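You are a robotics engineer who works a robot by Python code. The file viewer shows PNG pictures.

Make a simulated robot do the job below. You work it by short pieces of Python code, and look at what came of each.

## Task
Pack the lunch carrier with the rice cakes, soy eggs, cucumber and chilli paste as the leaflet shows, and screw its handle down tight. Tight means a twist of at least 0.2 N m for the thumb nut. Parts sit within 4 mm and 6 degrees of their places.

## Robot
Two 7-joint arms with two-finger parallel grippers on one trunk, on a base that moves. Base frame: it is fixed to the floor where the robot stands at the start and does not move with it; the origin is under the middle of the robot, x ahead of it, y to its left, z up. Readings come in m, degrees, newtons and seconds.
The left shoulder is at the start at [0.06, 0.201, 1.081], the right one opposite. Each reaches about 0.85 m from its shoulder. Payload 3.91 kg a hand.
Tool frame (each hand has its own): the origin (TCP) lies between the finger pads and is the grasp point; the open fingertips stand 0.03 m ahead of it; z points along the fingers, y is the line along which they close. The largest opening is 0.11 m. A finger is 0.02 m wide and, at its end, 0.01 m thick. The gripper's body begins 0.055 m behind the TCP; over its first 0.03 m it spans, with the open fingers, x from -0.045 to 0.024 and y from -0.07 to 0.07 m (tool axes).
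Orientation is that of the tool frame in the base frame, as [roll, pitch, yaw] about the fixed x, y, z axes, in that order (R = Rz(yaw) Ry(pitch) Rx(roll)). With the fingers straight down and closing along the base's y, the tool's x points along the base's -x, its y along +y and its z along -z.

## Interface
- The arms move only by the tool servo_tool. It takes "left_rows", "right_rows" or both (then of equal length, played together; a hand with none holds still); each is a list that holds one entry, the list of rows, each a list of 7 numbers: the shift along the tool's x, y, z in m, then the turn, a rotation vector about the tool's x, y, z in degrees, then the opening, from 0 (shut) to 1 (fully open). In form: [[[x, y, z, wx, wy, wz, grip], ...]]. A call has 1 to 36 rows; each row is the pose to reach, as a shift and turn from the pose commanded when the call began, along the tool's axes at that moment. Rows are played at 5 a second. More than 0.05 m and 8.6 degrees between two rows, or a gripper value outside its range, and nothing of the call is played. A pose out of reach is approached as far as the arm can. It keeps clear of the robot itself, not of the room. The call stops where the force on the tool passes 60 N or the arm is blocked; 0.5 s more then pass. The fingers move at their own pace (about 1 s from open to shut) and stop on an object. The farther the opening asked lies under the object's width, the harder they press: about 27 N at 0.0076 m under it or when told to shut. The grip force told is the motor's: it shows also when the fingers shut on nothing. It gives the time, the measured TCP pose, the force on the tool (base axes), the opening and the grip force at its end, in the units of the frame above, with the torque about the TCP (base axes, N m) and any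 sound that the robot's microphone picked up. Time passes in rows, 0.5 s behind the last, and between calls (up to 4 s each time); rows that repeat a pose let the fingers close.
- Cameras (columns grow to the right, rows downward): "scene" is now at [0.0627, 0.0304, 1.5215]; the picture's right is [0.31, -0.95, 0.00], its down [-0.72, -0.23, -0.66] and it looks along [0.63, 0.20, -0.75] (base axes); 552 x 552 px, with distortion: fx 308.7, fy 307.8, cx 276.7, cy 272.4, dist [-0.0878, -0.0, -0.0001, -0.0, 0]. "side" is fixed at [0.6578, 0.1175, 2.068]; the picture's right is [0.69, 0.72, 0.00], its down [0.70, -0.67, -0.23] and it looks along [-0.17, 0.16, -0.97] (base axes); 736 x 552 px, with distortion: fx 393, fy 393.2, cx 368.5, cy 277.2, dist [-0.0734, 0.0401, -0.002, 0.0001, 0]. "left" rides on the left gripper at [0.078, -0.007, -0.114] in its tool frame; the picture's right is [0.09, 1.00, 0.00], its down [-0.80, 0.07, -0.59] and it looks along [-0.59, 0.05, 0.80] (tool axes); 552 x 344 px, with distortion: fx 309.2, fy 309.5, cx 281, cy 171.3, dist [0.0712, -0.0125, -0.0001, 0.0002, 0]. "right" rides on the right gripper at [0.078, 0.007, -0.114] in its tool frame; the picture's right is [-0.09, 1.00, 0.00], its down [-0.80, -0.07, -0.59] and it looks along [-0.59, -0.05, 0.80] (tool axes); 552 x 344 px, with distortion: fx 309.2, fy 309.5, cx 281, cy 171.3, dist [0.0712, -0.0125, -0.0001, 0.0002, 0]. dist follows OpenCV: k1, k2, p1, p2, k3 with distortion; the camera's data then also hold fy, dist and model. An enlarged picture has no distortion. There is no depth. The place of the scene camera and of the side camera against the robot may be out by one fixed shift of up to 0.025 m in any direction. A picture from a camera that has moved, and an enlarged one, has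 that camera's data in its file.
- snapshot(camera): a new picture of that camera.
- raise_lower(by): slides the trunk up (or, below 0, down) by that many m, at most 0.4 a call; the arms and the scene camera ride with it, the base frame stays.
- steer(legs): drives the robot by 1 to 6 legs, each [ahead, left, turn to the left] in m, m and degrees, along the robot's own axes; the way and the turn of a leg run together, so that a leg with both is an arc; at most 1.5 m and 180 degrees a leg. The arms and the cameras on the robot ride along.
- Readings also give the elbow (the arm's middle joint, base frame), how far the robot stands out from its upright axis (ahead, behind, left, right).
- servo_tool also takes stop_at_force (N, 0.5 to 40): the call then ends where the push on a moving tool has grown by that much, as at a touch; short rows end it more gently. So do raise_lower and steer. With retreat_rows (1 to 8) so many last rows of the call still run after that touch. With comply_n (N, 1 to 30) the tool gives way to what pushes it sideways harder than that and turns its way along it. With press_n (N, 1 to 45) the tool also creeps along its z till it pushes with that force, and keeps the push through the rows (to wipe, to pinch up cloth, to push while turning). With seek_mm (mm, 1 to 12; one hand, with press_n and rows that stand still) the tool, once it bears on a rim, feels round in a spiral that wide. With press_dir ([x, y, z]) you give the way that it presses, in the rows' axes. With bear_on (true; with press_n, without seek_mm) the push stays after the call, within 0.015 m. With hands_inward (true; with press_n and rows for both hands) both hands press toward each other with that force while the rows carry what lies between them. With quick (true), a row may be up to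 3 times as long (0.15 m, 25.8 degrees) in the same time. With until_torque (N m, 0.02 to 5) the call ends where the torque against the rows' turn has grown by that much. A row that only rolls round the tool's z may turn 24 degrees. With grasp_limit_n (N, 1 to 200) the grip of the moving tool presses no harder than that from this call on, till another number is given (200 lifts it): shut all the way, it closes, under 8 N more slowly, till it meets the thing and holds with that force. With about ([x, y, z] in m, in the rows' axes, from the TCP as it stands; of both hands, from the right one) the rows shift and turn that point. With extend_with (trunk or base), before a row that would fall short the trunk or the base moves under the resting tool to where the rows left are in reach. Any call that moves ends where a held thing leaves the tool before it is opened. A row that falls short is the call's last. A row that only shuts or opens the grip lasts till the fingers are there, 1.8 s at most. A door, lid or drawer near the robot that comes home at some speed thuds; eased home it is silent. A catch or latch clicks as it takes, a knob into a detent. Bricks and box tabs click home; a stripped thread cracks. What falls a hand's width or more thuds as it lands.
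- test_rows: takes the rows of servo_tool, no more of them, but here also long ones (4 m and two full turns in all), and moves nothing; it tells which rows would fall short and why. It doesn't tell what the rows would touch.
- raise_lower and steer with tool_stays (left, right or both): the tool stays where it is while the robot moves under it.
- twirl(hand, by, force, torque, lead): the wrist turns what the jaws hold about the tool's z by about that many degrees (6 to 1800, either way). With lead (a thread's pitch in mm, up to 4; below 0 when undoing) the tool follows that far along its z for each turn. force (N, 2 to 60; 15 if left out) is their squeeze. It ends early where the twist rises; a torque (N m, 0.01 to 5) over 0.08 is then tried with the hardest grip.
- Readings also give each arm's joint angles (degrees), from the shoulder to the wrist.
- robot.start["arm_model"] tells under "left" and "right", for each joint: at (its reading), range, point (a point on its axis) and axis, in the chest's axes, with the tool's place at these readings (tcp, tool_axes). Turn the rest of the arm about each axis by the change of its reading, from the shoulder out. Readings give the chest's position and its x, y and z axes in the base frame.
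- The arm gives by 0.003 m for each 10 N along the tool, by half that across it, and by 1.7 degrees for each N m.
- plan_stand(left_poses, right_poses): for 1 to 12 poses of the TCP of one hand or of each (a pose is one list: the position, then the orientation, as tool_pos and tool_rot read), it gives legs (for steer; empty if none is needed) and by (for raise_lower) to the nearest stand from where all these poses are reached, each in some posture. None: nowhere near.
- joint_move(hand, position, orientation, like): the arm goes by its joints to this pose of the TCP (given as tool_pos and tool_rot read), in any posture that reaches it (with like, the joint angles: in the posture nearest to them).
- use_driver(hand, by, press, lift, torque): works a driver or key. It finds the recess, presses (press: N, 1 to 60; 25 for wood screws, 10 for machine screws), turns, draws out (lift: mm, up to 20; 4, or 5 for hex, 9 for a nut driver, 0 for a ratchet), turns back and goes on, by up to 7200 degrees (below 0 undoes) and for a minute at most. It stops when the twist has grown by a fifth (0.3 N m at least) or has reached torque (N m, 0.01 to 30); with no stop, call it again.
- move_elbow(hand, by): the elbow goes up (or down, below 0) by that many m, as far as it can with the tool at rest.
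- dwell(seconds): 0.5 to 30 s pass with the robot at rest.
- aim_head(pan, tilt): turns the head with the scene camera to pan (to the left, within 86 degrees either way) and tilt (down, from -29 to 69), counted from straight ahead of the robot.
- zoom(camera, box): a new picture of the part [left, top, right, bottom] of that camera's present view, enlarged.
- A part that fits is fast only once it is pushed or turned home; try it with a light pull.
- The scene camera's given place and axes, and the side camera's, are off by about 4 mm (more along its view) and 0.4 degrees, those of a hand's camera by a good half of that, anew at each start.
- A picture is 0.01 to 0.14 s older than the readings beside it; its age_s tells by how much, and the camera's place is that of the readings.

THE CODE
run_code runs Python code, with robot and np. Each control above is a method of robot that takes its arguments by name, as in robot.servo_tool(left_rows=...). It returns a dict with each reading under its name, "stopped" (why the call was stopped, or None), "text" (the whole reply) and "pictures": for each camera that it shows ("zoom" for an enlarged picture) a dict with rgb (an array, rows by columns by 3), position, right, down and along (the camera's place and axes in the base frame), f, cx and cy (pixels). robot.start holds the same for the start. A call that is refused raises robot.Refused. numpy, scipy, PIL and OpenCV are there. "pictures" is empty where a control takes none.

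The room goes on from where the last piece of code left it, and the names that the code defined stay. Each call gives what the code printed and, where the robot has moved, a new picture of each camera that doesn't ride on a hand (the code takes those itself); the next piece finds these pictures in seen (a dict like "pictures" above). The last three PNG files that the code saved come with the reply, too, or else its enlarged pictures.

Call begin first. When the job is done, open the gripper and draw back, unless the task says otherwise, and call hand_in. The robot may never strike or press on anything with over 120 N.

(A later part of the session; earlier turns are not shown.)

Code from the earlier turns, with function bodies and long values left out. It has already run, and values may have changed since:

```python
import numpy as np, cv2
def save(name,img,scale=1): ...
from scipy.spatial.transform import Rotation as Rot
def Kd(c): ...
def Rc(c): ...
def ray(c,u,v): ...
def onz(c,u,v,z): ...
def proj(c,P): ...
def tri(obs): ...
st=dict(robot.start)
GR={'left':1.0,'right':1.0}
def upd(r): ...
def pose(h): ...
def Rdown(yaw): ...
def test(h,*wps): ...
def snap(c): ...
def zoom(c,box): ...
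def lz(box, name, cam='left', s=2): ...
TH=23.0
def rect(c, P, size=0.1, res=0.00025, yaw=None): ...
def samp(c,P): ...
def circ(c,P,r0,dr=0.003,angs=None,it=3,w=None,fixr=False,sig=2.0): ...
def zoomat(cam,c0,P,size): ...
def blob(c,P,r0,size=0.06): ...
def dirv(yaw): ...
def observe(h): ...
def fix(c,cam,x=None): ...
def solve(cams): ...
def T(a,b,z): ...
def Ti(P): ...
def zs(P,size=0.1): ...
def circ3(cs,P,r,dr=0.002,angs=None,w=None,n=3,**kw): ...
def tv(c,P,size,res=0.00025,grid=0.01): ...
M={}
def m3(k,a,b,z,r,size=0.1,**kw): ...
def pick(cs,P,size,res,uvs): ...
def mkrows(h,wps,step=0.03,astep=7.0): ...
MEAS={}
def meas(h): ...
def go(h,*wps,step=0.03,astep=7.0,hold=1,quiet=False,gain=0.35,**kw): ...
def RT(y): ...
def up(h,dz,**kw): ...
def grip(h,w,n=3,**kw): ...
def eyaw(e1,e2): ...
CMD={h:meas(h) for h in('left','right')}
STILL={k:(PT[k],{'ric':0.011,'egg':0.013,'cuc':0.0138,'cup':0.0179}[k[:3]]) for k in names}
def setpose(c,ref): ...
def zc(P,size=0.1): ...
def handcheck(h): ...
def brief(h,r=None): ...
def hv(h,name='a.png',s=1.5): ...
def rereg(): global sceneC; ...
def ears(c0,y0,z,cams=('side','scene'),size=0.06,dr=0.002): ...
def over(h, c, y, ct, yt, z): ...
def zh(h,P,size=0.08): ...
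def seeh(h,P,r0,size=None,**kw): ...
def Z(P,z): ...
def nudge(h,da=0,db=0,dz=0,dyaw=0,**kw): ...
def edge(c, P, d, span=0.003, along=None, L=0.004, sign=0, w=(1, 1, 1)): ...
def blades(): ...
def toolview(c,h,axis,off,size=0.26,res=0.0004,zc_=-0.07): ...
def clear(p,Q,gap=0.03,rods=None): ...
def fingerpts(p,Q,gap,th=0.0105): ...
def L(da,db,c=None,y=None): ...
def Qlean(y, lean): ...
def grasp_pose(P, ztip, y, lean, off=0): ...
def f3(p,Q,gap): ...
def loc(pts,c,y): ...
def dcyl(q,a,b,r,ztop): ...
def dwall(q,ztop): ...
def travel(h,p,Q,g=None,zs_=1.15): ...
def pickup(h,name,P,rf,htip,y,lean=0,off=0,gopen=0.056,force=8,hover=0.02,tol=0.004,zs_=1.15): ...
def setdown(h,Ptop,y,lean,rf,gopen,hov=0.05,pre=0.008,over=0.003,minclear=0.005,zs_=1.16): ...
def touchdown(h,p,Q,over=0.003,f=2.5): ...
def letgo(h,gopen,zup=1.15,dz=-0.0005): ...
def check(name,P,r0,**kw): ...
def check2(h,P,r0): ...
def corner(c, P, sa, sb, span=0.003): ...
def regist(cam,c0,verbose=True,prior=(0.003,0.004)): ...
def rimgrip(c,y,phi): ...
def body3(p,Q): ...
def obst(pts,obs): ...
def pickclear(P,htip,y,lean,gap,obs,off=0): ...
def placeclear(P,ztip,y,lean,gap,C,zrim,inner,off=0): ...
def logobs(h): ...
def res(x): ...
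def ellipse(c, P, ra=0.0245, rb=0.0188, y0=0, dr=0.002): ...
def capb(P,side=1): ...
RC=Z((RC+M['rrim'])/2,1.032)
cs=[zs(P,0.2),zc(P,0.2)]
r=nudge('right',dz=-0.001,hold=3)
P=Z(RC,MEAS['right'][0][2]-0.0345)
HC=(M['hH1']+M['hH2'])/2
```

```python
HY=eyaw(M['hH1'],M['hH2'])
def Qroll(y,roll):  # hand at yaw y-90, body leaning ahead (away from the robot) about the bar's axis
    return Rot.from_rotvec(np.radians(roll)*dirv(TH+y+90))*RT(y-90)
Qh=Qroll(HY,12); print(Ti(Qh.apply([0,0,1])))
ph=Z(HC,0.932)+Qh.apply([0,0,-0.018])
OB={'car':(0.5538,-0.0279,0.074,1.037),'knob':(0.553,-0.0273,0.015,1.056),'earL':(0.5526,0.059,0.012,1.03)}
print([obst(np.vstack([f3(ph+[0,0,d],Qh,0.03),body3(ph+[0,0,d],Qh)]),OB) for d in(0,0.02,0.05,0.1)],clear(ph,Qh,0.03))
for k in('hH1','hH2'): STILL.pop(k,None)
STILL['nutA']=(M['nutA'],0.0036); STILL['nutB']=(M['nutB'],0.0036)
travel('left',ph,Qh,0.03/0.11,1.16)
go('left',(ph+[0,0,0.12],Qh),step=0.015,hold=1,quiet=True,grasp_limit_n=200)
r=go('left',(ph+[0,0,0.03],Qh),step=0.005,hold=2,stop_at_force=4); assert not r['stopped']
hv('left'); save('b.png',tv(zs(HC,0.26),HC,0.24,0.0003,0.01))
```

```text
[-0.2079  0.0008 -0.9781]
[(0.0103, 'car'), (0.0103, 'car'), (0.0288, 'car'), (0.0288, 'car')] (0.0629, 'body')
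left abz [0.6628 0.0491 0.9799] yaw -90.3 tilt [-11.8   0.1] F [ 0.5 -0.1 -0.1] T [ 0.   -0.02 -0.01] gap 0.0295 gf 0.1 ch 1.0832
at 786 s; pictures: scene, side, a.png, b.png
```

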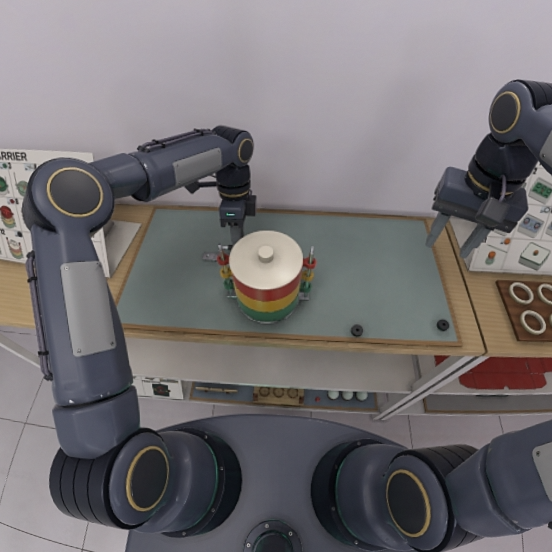

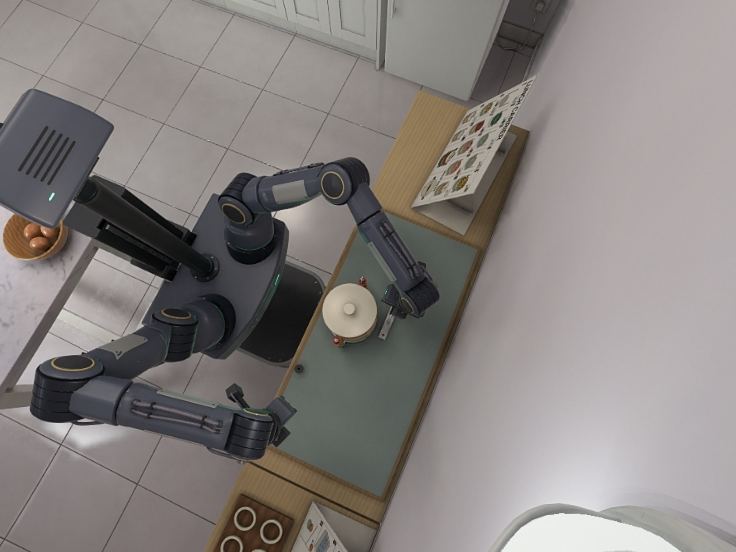

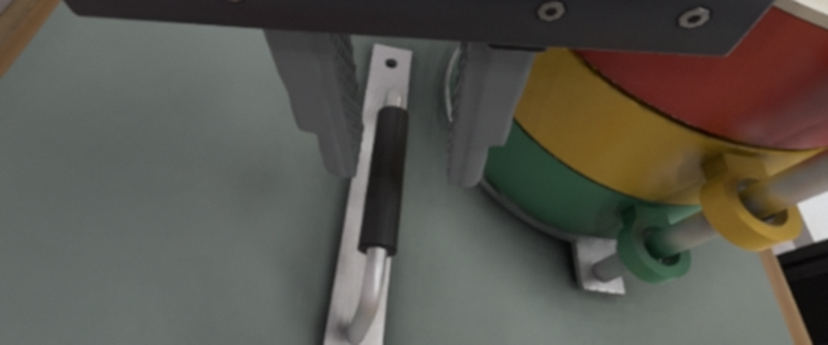

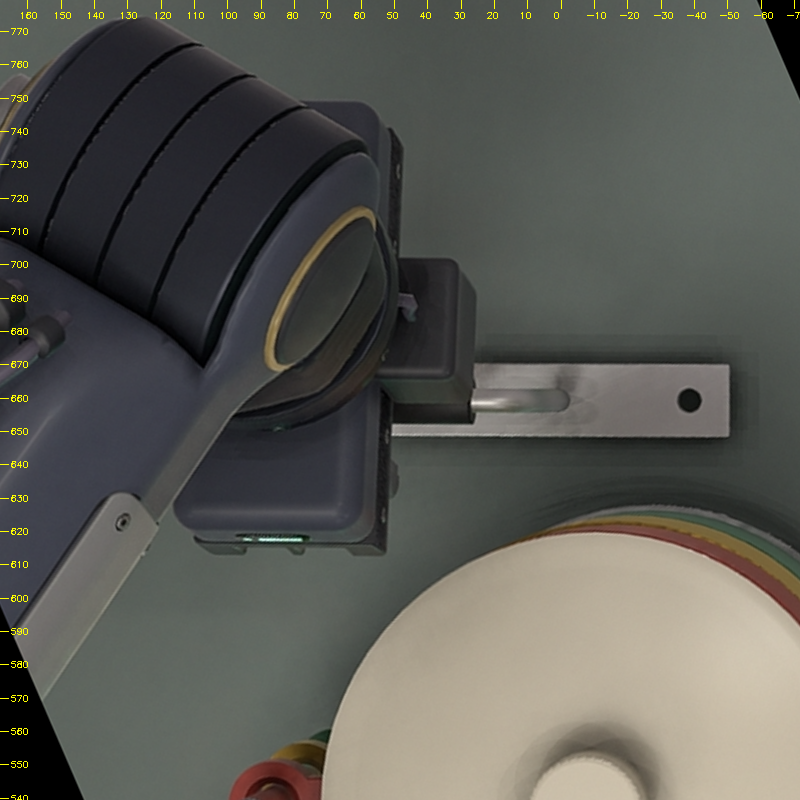

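```python
r=go('left',(ph,Qh),step=0.005,hold=2,stop_at_force=4); assert not r['stopped']
go('left',(ph,Qh,0.019/0.11),hold=2); grip('left',0,4)
zg=MEAS['left'][0][2]; HOFF=0.8926-zg
up('left',0.02,step=0.006,hold=3)
assert 0.010<st['left_finger_gap']<0.016
hv('left','b.png')
go('left',(Z(CMD['left'][0],1.16),),step=0.012,hold=1)
FC=Z((M['tipL']+M['tipR'])/2,0.8945); FY=eyaw(M['tipL'],M['tipR'])
Qf=Qroll(FY,12); pf=Z(FC,0.932)+Qf.apply([0,0,-0.018])
go('left',(Z(pf,1.16),Qf),step=0.012,hold=2)
go('left',(Z(pf,1.0715+0.004+0.006-HOFF),Qf),step=0.004,hold=2,stop_at_force=3)
rereg()
def holes(z,show=True):
    out=[];tiles=[]
    for s_ in(1,-1):
        P=Z(FC+s_*0.087*dirv(TH+FY+90),z); cs=[zs(P,0.05),zc(P,0.05)]; res=[]
        for c in cs:
            P1,r_,e,fr=circ(c,blob(c,P,0.0036,0.018),0.0036,0.0012); res.append((P1,r_,fr)); print('  ','LR'[s_<0],np.round(Ti(P1-P)[:2]*1000,2),round(r_*1000,2),round(fr,2),end=';')
        P3,e=tri([(c,*proj(c,r[0])[0]) for c,r in zip(cs,res)]); print(' 3D',np.round(Ti(P3-P)*1000,2)); out.append(P3)
        tiles.append(np.vstack([tv(c,P,0.04,0.00012,0.005) for c in cs]))
    if show: save('a.png',np.hstack(tiles))
    return out
hh=holes(MEAS['left'][0][2]+HOFF)
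```

```text
left abz [0.663  0.0477 0.949 ] yaw -90.3 tilt [-11.9   0.1] F [ 0.1  0.1 -0.4] T [-0.01 -0.05  0.02] gap 0.0295 gf 0.1 ch 1.0832 
left abz [0.6629 0.0487 0.9498] yaw -90.3 tilt [-11.9   0.1] F [ 0.5  0.2 -0.4] T [ 0.02 -0.04  0.  ] gap 0.0186 gf 0.1 ch 1.0832 
left abz [0.6631 0.0487 0.9498] yaw -90.3 tilt [-12.    0.1] F [0.1 0.8 1.9] T [0.02 0.02 0.04] gap 0.0129 gf 26.5 ch 1.0832 
left abz [0.664  0.0483 0.9693] yaw -90.3 tilt [-12.    0.1] F [ 0.   0.3 -0.9] T [0.02 0.   0.  ] gap 0.0129 gf 27.4 ch 1.0832 
left abz [0.6618 0.0487 1.1603] yaw -90.3 tilt [-11.9   0.1] F [-0.  -0.1 -0.9] T [ 0.    0.03 -0.01] gap 0.0129 gf 26.5 ch 1.0826 
left abz [ 0.5572 -0.0284  1.1597] yaw -89.3 tilt [-12.   -0.5] F [-0.5 -0.4 -1. ] T [-0.01  0.04 -0.01] gap 0.0129 gf 26.9 ch 1.0823 
left abz [ 0.5577 -0.0271  1.1384] yaw -89.3 tilt [-11.6   0.2] F [ 0.1  0.4 -1.2] T [0.03 0.01 0.03] gap 0.0129 gf 27.3 ch 1.0823 
reg 6 shift [ 1.4 -0.7  0.7] rms 0.10
   L [ 0.83 -4.59] 3.59 0.69;   L [1.48 0.41] 3.7 1.0; 3D [ 0.63 -2.3   0.72]
   R [0.78 0.08] 3.73 1.0;   R [0.67 0.34] 3.73 1.0; 3D [ 0.78  0.2  -0.15]
at 800 s; pictures: scene, side, b.png, a.png
```

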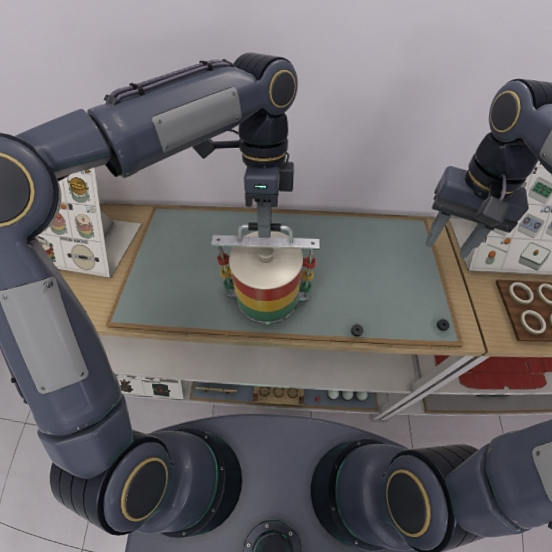

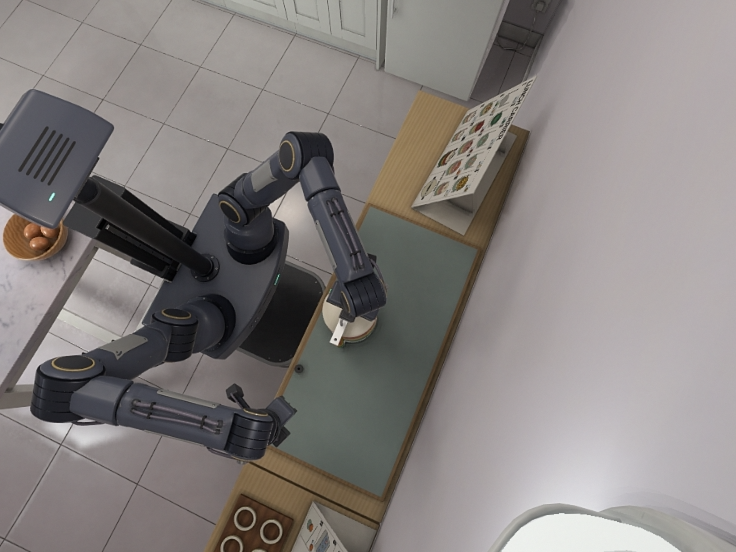

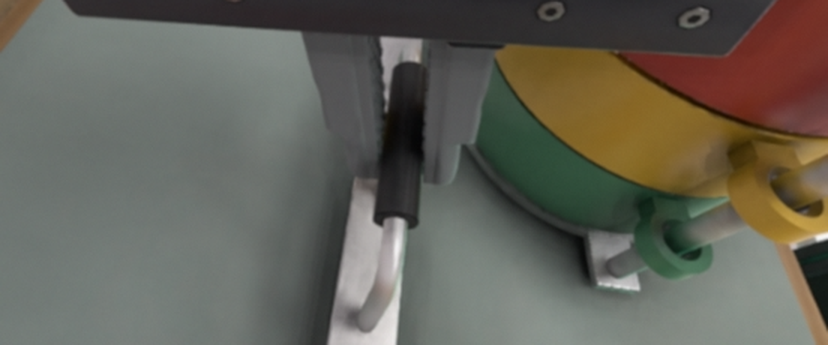

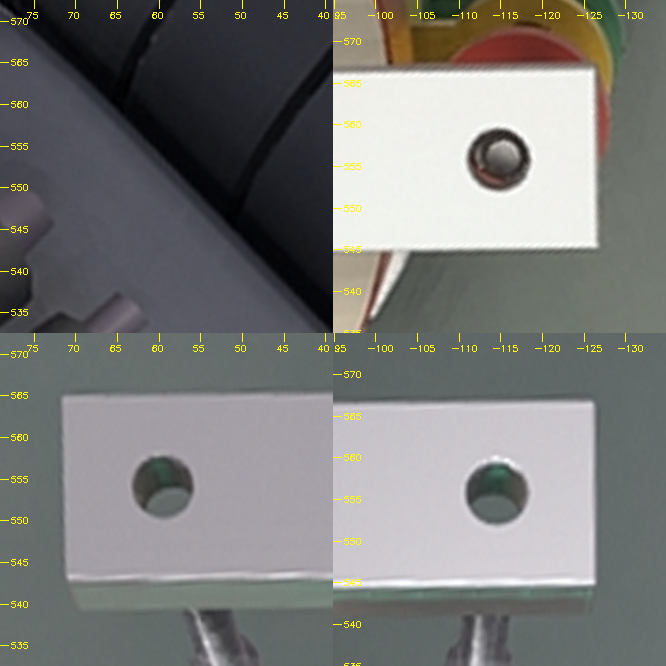

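```python
nudge('left',-0.0007,-0.0001,-0.0035,hold=2)
hh=holes(MEAS['left'][0][2]+HOFF)
```

```text
left abz [ 0.5569 -0.0281  1.1351] yaw -89.3 tilt [-11.6   0.2] F [-0.4  0.1 -1.2] T [-0.01 -0.01 -0.04] gap 0.0129 gf 26.7 ch 1.0823 
   L [ 0.48 -5.05] 3.68 0.74;   L [0.14 0.11] 3.67 1.0; 3D [ 0.16 -2.42 -0.3 ]
   R [-0.08 -0.16] 3.73 1.0;   R [-0.86  0.09] 3.73 1.0; 3D [-0.16 -0.06 -0.83]
at 801 s; pictures: scene, side, a.png
```

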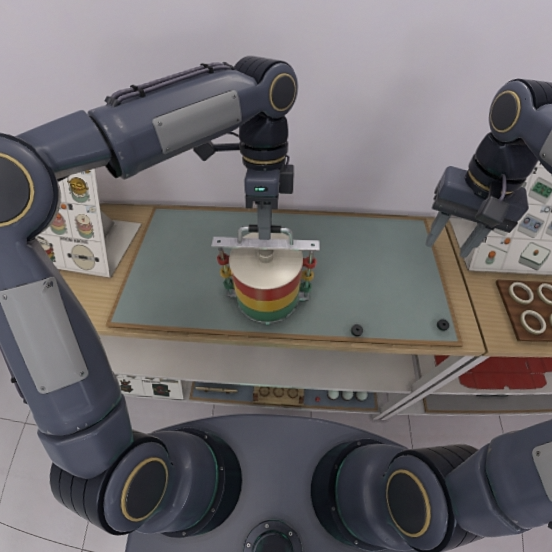

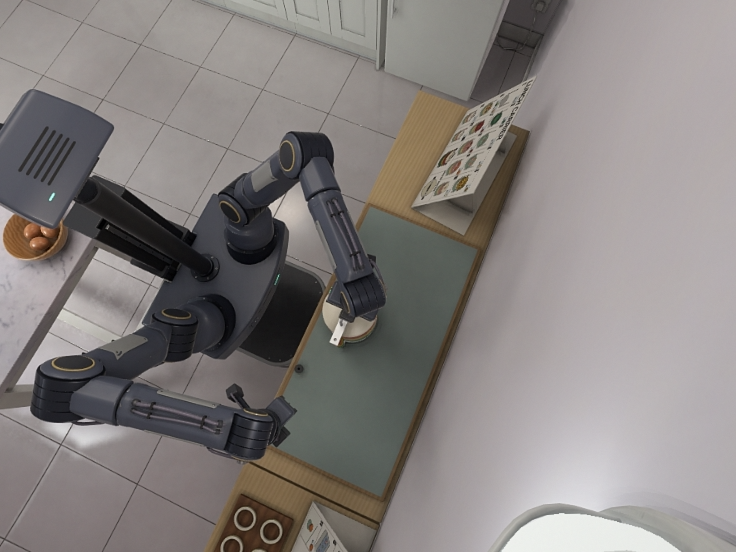

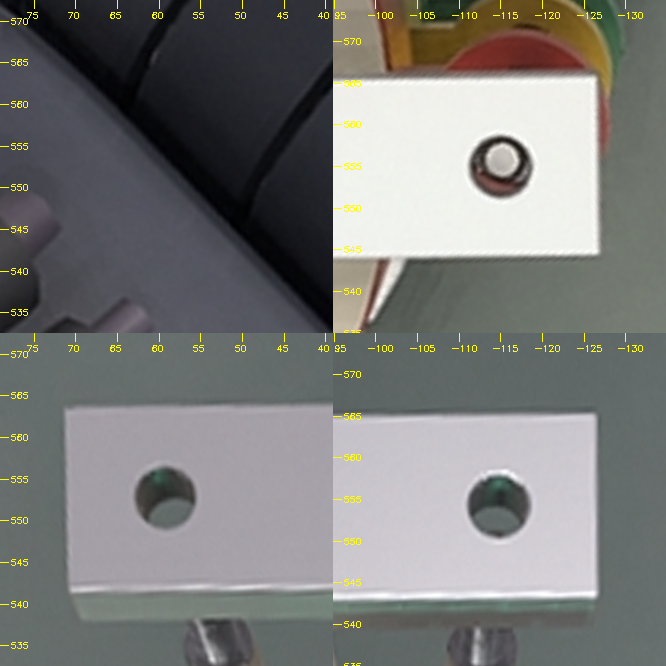

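```python
print('plan z',1.060-HOFF)
r=nudge('left',-0.0002,0,-0.021,step=0.001,stop_at_force=4,hold=2)
zb=MEAS['left'][0][2]+HOFF; print('bar top',zb)
save('a.png',zc(Z(FC,1.06),0.22)['rgb'],1.7)
```

```text
plan z 1.1171826905345963
left abz [ 0.5581 -0.0283  1.1183] yaw -89.3 tilt [-11.6   0.1] F [-0.2  0.3 -0.9] T [-0.05  0.01  0.02] gap 0.0129 gf 27.0 ch 1.0823 STOP stopped in row 21 (left hand): the force on the tool changed by as much as was asked; the commanded pose now lies on the row's line, as far along as the tool got
bar top 1.0611060626934417
at 805 s; pictures: scene, side, a.png
```

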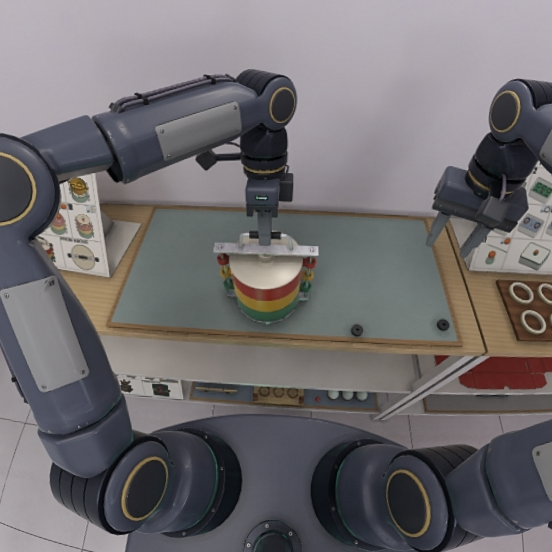

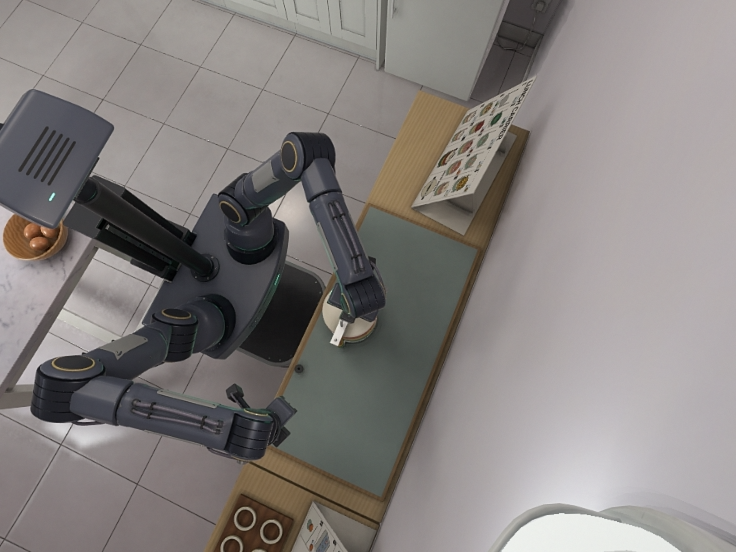

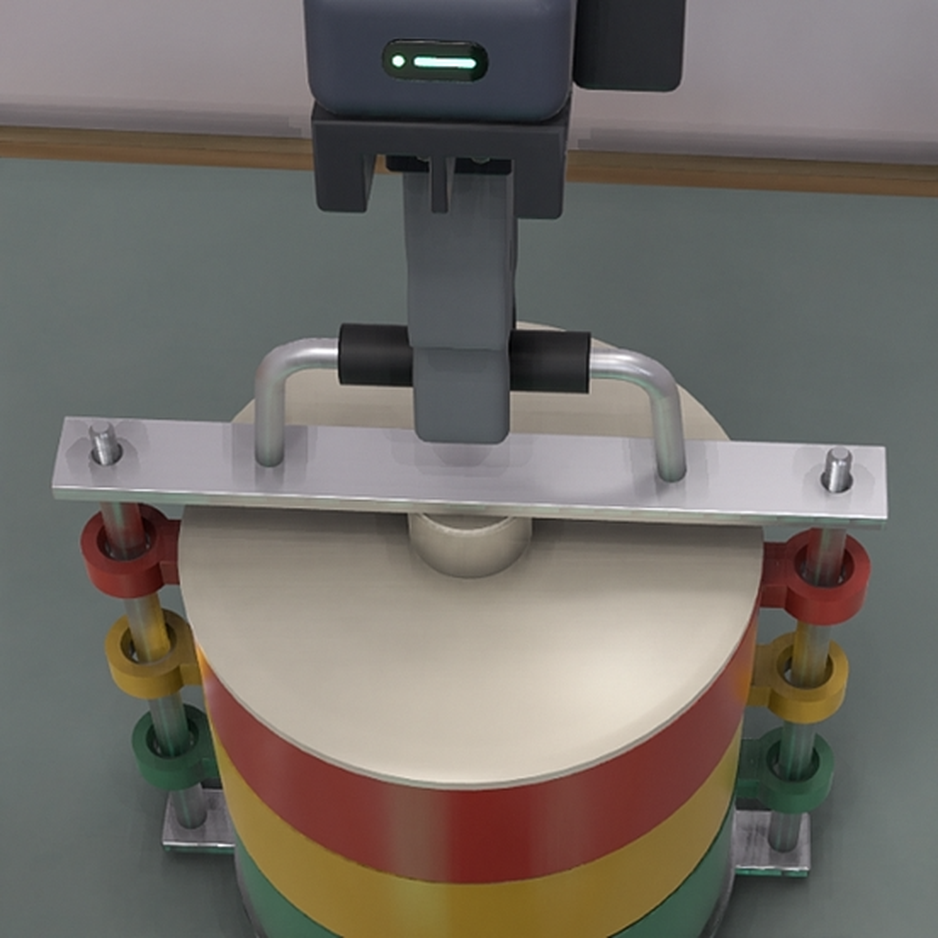

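```python
nudge('left',dz=-0.001,hold=2)
letgo('left',0.034,zup=1.19,dz=0)
go('left',(T(0.47,0.24,1.19),RT(-30)),step=0.025,astep=6.5)
rereg()
m3('tipL',*Ti(M['tipL']),0.002,0.05,dr=0.0008);m3('tipR',*Ti(M['tipR']),0.002,0.05,dr=0.0008)
m3('nutA',*Ti(M['nutA']),0.0036,0.05,dr=0.0015); m3('nutB',*Ti(M['nutB']),0.0036,0.05,dr=0.0015)
save('a.png',np.vstack([np.hstack([tv(f(M[k],0.06),Z(M[k],1.060),0.05,0.00012,0.005) for k in('tipL','tipR')]) for f in(zs,zc)]))
save('b.png',zc(Z(FC,1.02),0.26)['rgb'],1.6)
```

```text
left abz [ 0.5581 -0.0279  1.1181] yaw -89.3 tilt [-11.6  -0. ] F [-0.1 -0.5  1.3] T [-0.1   0.01 -0.02] gap 0.0129 gf 27.1 ch 1.0824 
left abz [ 0.5577 -0.0274  1.1181] yaw -89.3 tilt [-11.7  -0. ] F [0.  0.2 0.4] T [0. 0. 0.] gap 0.0341 gf 0.1 ch 1.0823 
left abz [ 0.5573 -0.0288  1.1906] yaw -89.4 tilt [-11.6  -0.1] F [ 1.1 -0.3 -0.3] T [ 0.01 -0.03  0.01] gap 0.0341 gf 0.0 ch 1.0823 
left abz [0.4682 0.2423 1.1905] yaw -29.5 tilt [-0.1  0. ] F [-0.5 -0.7 -0.1] T [-0.03  0.    0.  ] gap 0.0341 gf 0.0 ch 1.0829 
reg 6 shift [-0.7  0.9 -0.6] rms 0.09
tipL [0.5525 0.059  1.0719] [(np.float64(0.0024), 0.98), (np.float64(0.0022), 0.79)] 0.21
tipR [ 0.555  -0.115   1.0714] [(np.float64(0.002), 0.98), (np.float64(0.0022), 0.86)] 0.03
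nutA [ 0.4728 -0.2279  0.9001] [(np.float64(0.0039), 1.0), (np.float64(0.0036), 0.97)] 0.01
nutB [ 0.4941 -0.4238  0.9018] [(np.float64(0.0042), 0.74), (np.float64(0.0034), 0.99)] 0.38
at 813 s; pictures: scene, side, a.png, b.png
```

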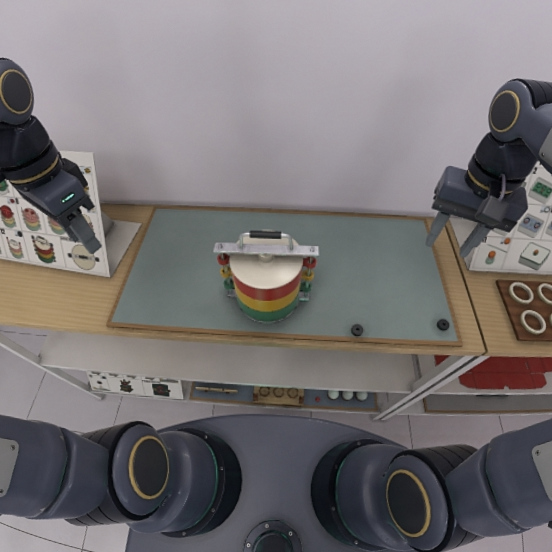

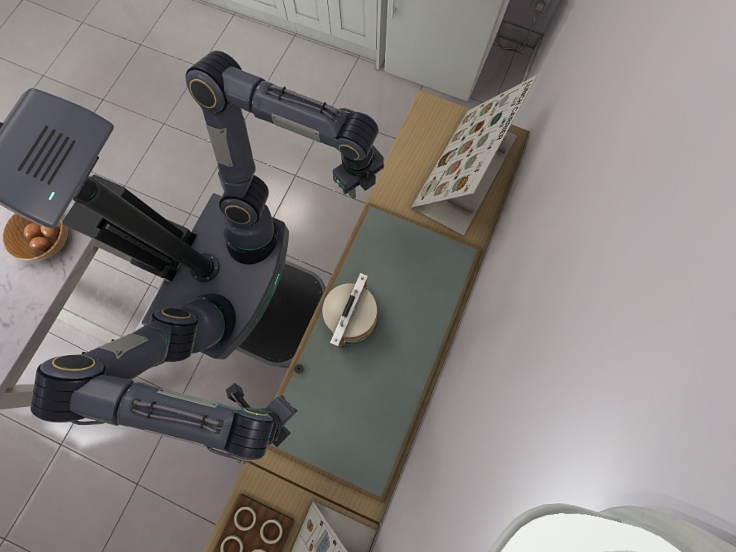

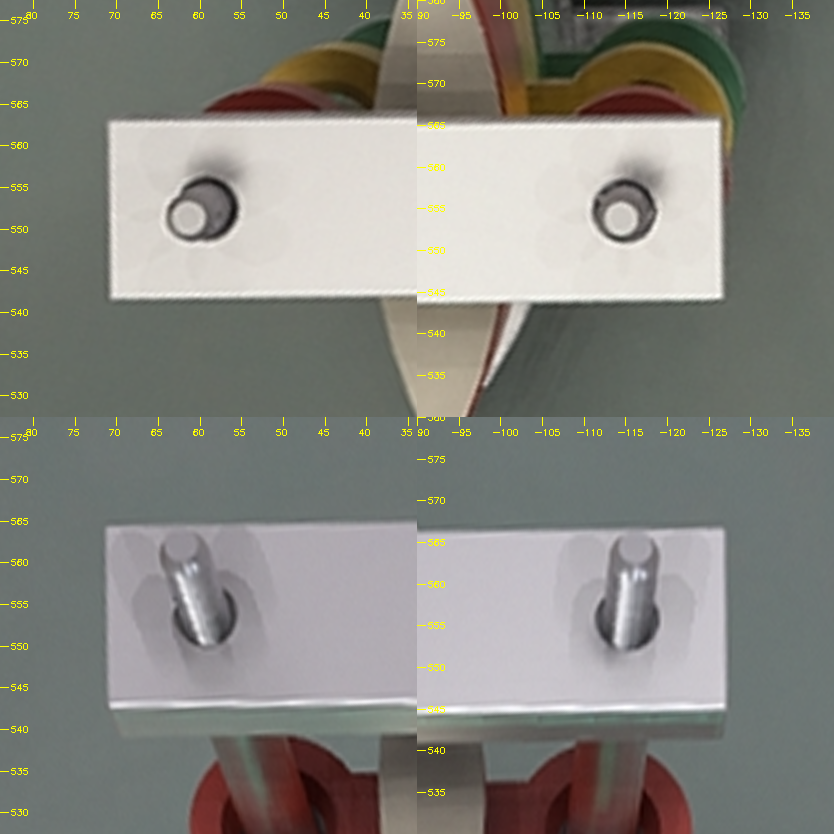

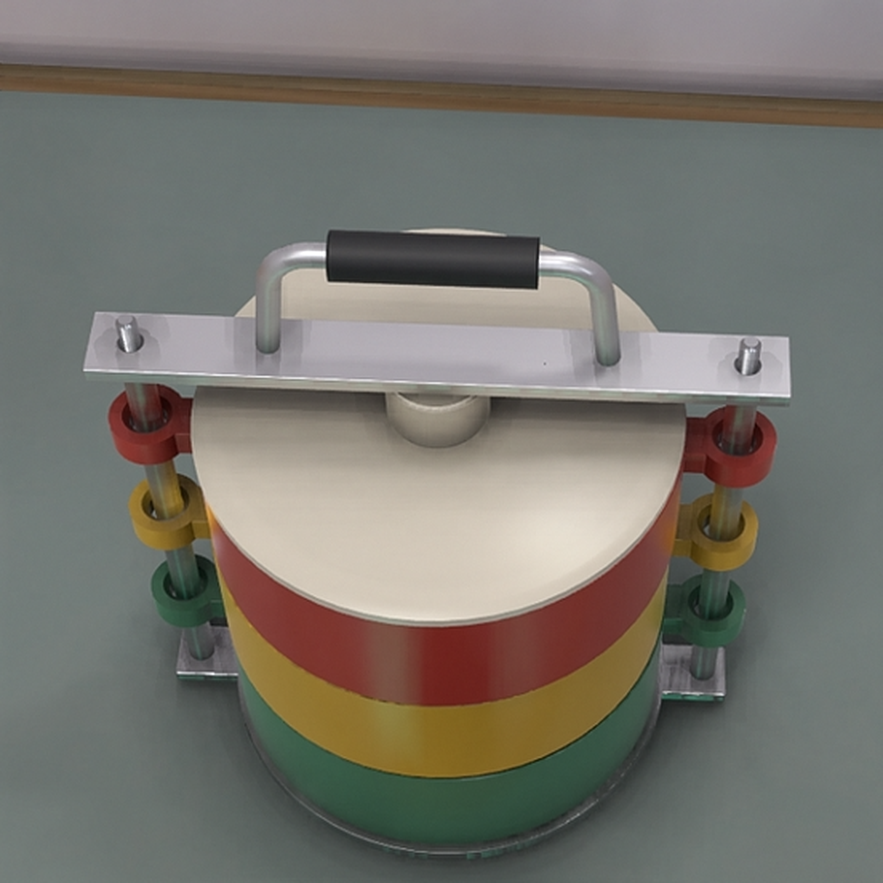

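```python
M['nutB']=T(0.4949,-0.4244,0.9002); M['tipL']=T(0.5526,0.0591,1.0713); M['tipR']=T(0.555,-0.1149,1.0713)
pickup('right','nutA',M['nutA'],0.0125,0.0025,0,0,0,gopen=0.042,force=20,hover=0.025,zs_=1.16)
P=M['nutA']+[0,0,0.03]; rereg()
cs=[zc(P,0.06),zh('right',P,0.05)]
for c in cs:
    P1,r_,e,fr=circ(c,blob(c,P,0.0036,0.018),0.0036,0.0012); print(np.round(Ti(P1-P)*1000,1),r_,fr)
save('b.png',np.hstack([tv(c,P,0.05,0.0001,0.005) for c in cs]))
```

```text
rod clearance (0.077, 'body')
right abz [ 0.4718 -0.2289  0.9553] yaw -0.1 tilt [0.  0.2] F [-0.1  0.3 -0.4] T [ 0.02  0.03 -0.02] gap 0.0423 gf 0.1 ch 1.0829 
  hand sees [ 0.472  -0.2295  0.9001] d [-0.7 -1.6] r 0.0126 q 0.91
right abz [ 0.474  -0.2272  0.9215] yaw 0.0 tilt [0.  0.1] F [ 0.4  0.4 -1. ] T [-0.04 -0.   -0.01] gap 0.0423 gf 0.0 ch 1.0829 
  hand sees [ 0.4731 -0.2275  0.9001] d [0.3 0.3] r 0.0127 q 0.89
right abz [ 0.4732 -0.2285  0.92  ] yaw 0.0 tilt [-0.2 -0.5] F [-0.   0.1  0. ] T [-0.   -0.01  0.  ] gap 0.023 gf 15.8 ch 1.0829 
right abz [ 0.4731 -0.2277  0.9502] yaw 0.0 tilt [-0.2 -0.5] F [0.2 0.2 0.2] T [ 0.01 -0.    0.  ] gap 0.023 gf 16.1 ch 1.0829 
  hand sees [ 0.472  -0.227   0.9301] d [-0.7  0.9] r 0.0124 q 0.80
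  in hand [0.0014 0.     0.0208] ideal [ 0.0004 -0.0003  0.0212]
reg 5 shift [-0.4 -0.5  0.1] rms 0.12
[-0.4  0.   0. ] 0.0035833330443974885 0.8222222222222222
[-1.1  0.9  0. ] 0.0036019998828818274 0.7888888888888889
at 824 s; pictures: scene, side, a.png, b.png
```

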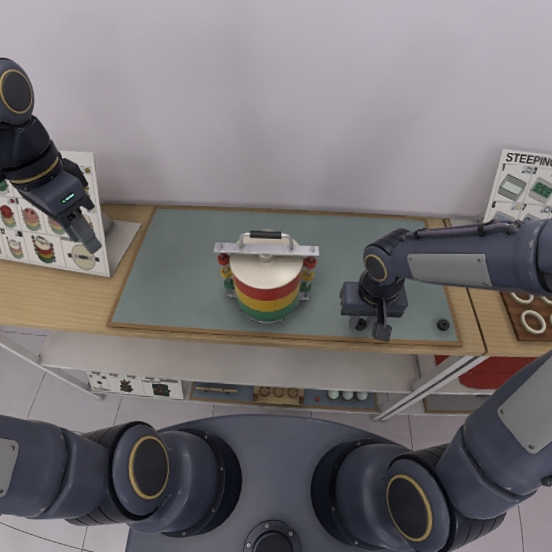

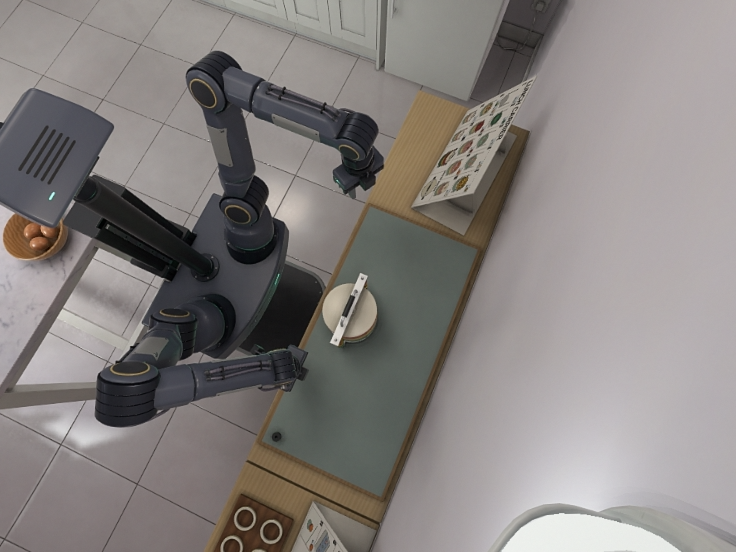

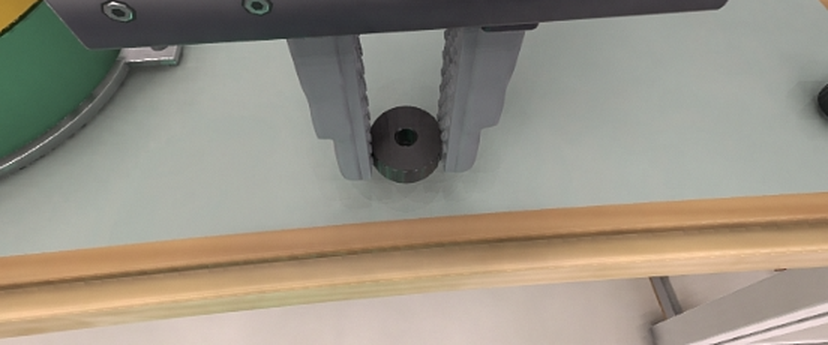

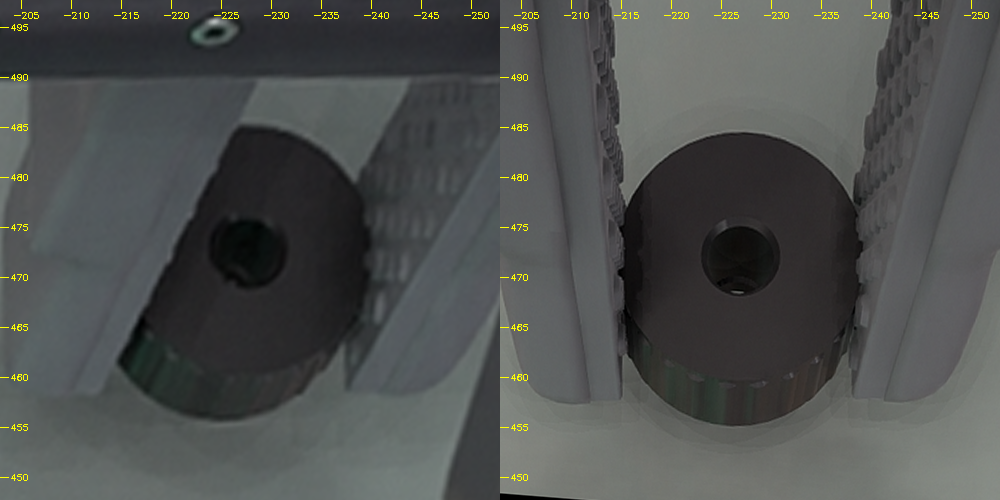

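```python
NOFF=0.0205   # nut top under TCP
S=M['tipR']
travel('right',Z(S,1.12),RT(0),None,1.18)
print([l for l in st['text'].split('\n') if 'allow' in l],st['right_joint angles'])
rows=mkrows('right',[(None,RT(90)),(None,RT(178))],astep=7); print(robot.test_rows(right_rows=[rows])['text'])
```

```text
["right joints allow a turn about the tool's z of: [140.0, -230.0]"] [-25.4, 27.0, 11.5, 76.3, -21.3, 89.4, 38.8]
every row is in reach
at 829 s; pictures: scene, side
```

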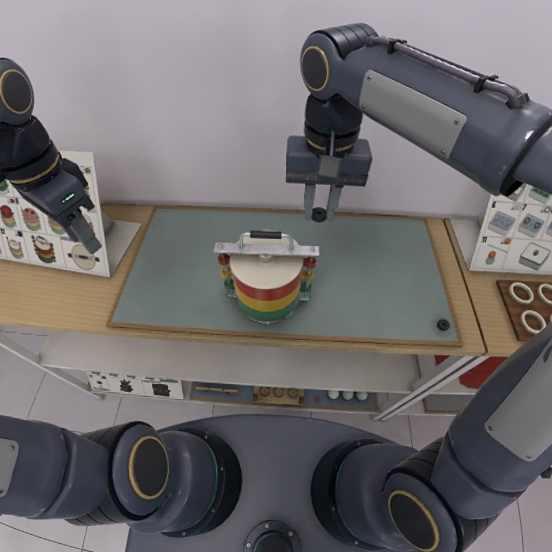

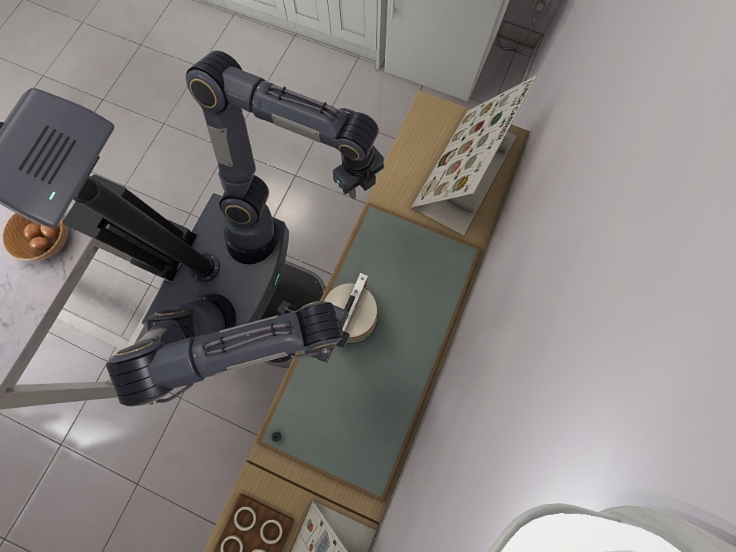

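```python
go('right',(Z(S,1.18),RT(90)),(Z(S,1.18),RT(178)),astep=7.5,hold=2)
go('right',(Z(S,1.135),RT(178)),step=0.008,hold=2)
r=go('right',(Z(S,1.1075),RT(178)),step=0.004,hold=3,stop_at_force=3); assert not r['stopped']
rereg()
def nutpos(h,S,ztop,name='a.png'):
    P=Z(S,ztop); cs=[zc(P,0.06),zh(h,P,0.05),zs(P,0.06)]; o=[]
    for nm,c in zip(('scene','hand'),cs):
        P1,r_,e,fr=circ(c,blob(c,P,0.0037,0.016),0.0037,0.001); P2,r2,e2,fr2=circ(c,P1,0.0124,0.001)
        print('  ',nm,'hole',np.round(Ti(P1-P)[:2]*1000,2),round(r_*1000,2),round(fr,2),'outer',np.round(Ti(P2-P)[:2]*1000,2),round(r2*1000,2),round(fr2,2)); o.append((c,*proj(c,P1)[0]))
    P3,e=tri(o); print('   3D',np.round(Ti(P3-P)*1000,2),'z %.4f'%P3[2])
    if name: save(name,np.hstack([tv(c,P,0.06,0.00012,0.005) for c in cs]))
    return P3
P3=nutpos('right',S,MEAS['right'][0][2]-NOFF)
```

```text
right abz [ 0.5544 -0.115   1.1813] yaw -181.8 tilt [0.1 0.1] F [-0.1  0.5  0.3] T [-0.   -0.01 -0.04] gap 0.023 gf 15.8 ch 1.0820 
right abz [ 0.5546 -0.1152  1.1337] yaw -181.9 tilt [0.1 0.1] F [-0.2  0.2 -0.4] T [0.01 0.02 0.01] gap 0.023 gf 15.9 ch 1.0820 
right abz [ 0.5532 -0.1158  1.1072] yaw -181.9 tilt [0.1 0.1] F [-0.2 -0.1 -0.1] T [0.04 0.01 0.02] gap 0.023 gf 16.1 ch 1.0820 
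reg 5 shift [-0.1 -0.1  0.3] rms 0.12
   scene hole [-1.82 -1.3 ] 3.47 0.89 outer [-1.48 -1.52] 12.57 0.76
   hand hole [-0.22 -0.91] 3.92 1.0 outer [-0.12 -0.93] 12.41 0.83
   3D [-0.87 -1.13 -1.06] z 1.0857
at 838 s; pictures: scene, side, a.png
```

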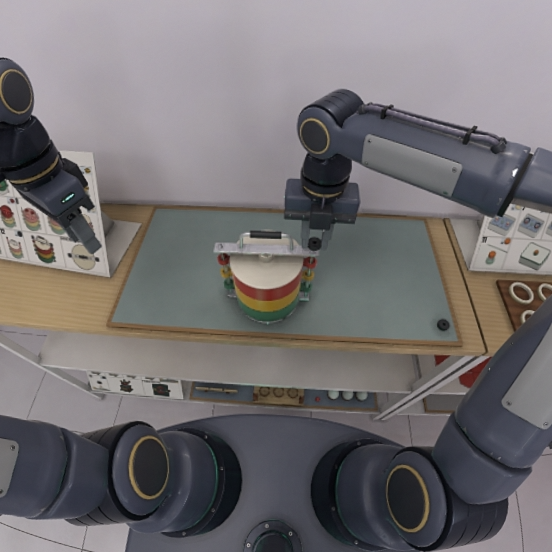

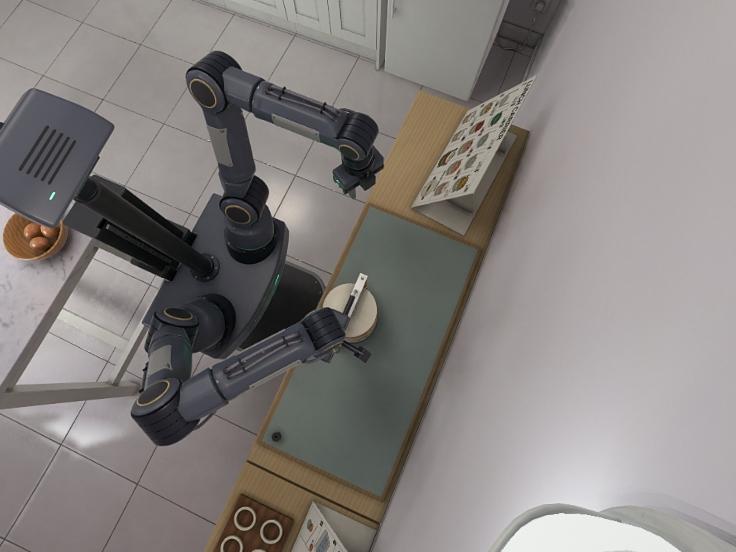

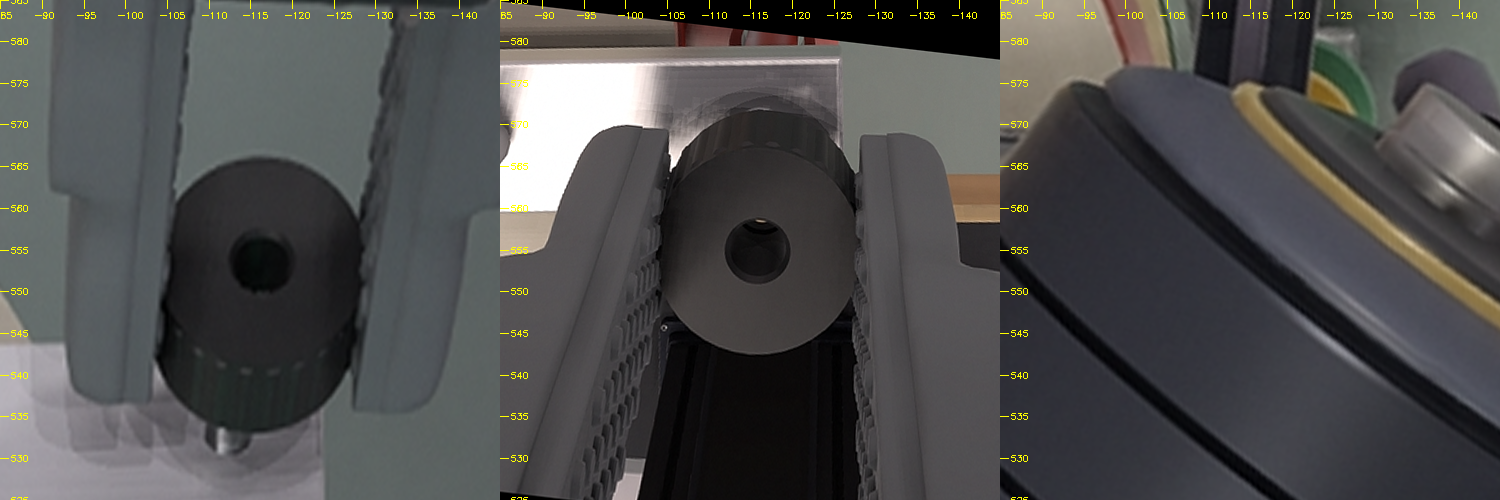

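```python
nudge('right',0.0009,0.0011,-0.0015,hold=2)
P3=nutpos('right',S,MEAS['right'][0][2]-NOFF,None)
d=Ti(P3-S)[:2]
if np.linalg.norm(d)>0.0007:
    nudge('right',-0.7*d[0],-0.7*d[1],0,hold=2); P3=nutpos('right',S,MEAS['right'][0][2]-NOFF,None)
r=nudge('right',dz=-0.008,step=0.0007,stop_at_force=3,hold=2)
P3=nutpos('right',S,MEAS['right'][0][2]-NOFF)
```

```text
right abz [ 0.5545 -0.1145  1.1064] yaw -181.9 tilt [0.1 0.1] F [ 0.3  0.2 -0.1] T [-0.01 -0.01  0.03] gap 0.023 gf 16.4 ch 1.0820 
   scene hole [-1.34  0.31] 3.55 0.81 outer [-1.05  0.16] 12.54 0.76
   hand hole [1.18 0.39] 3.93 1.0 outer [1.25 0.35] 12.41 0.84
   3D [ 0.16  0.32 -1.71] z 1.0842
right abz [ 0.5549 -0.1144  1.0987] yaw -181.9 tilt [0.1 0.1] F [ 1.1 -1.8 -0.6] T [ 0.02 -0.01  0.01] gap 0.023 gf 16.2 ch 1.0820 STOP stopped in row 14 (right hand): the force on the tool changed by as much as was asked; the commanded pose now lies on the row's line, as far along as the tool got
   scene hole [-0.12  0.01] 3.89 0.84 outer [-0.35 -0.02] 12.52 0.74
   hand hole [1.29 0.81] 3.96 0.97 outer [1.35 0.79] 12.46 0.86
   3D [ 0.7   0.39 -0.9 ] z 1.0773
at 842 s; pictures: scene, side, a.png
```

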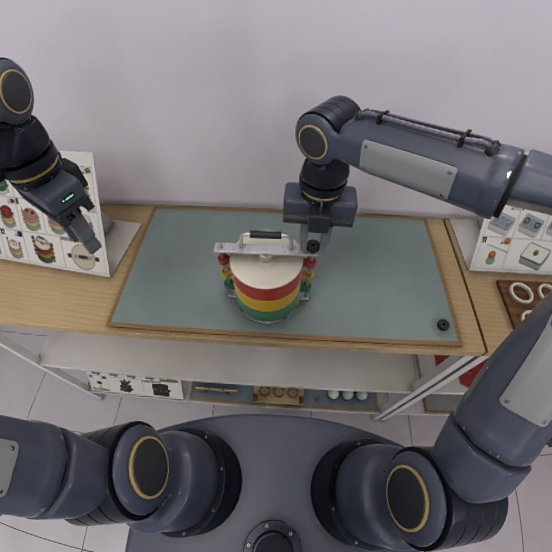

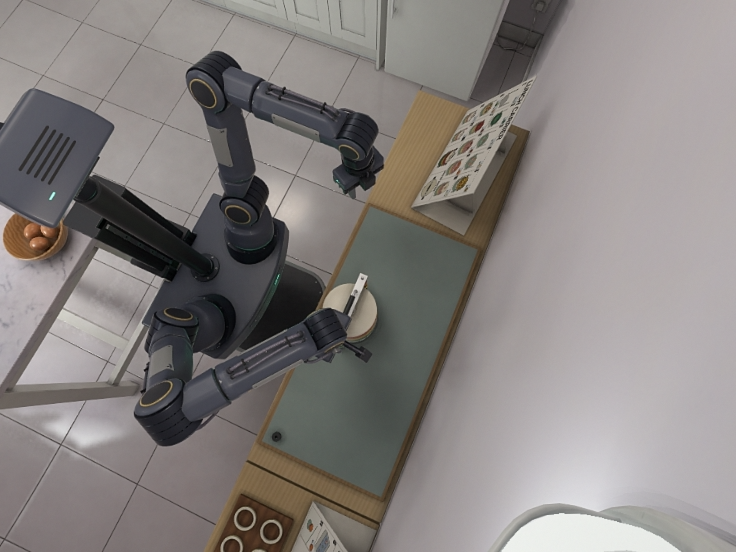

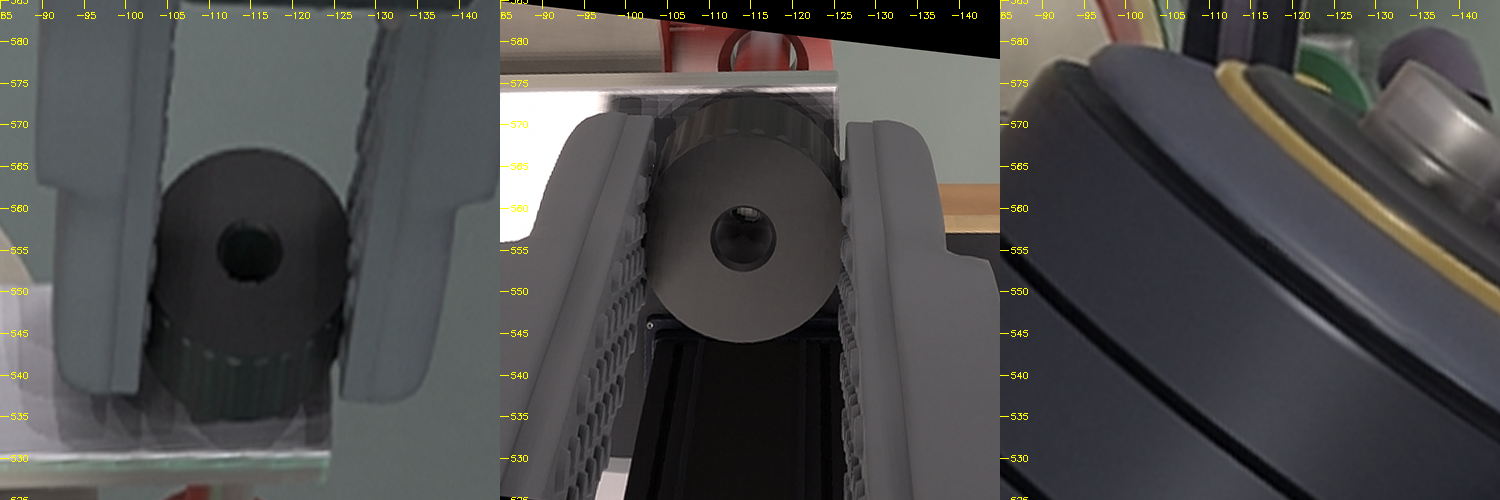

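```python
print(st.keys())
print(CMD['right'][0], Ti(CMD['right'][0]), GR)
```

```text
dict_keys(['stopped', 'text', 'time_s', 'left_tool_pos', 'left_tool_rot', 'left_force', 'left_torque', 'left_finger_gap', 'left_grasp_force', 'left_joint angles', 'left_elbow', 'right_tool_pos', 'right_tool_rot', 'right_force', 'right_torque', 'right_finger_gap', 'right_grasp_force', 'right_joint angles', 'right_elbow', 'trunk travel left (down, up)', 'robot x, y, heading', 'stands out', 'chest position', 'chest axes', 'head pan, tilt', 'pictures', 'arm_model', "left joints allow a turn about the tool's z of", 'left_mean force', 'right_mean force', "right joints allow a turn about the tool's z of", 'stopped in row 7 (right hand)', 'stopped in row 4 (right hand)', 'stopped in row 3 (right hand)', 'stopped in row 13 (right hand)', 'stopped in row 8 (right hand)', 'stopped in row 11 (left hand)', 'stopped in row 10 (right hand)', 'stopped in row 10 (left hand)', 'stopped in row 12 (left hand)', 'stopped in row 9 (left hand)', 'stopped in row 12 (right hand)', 'heard', 'stopped in row 13 (left hand)', 'stopped in row 11 (right hand)', 'stopped in row 21 (left hand)', 'stopped in row 14 (right hand)'])
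[0.5555 0.1116 1.0987] [ 0.5549 -0.1144  1.0987] {'left': 0.30909090909090914, 'right': 0.0}
at 842 s; pictures: none, as the robot has not moved
```

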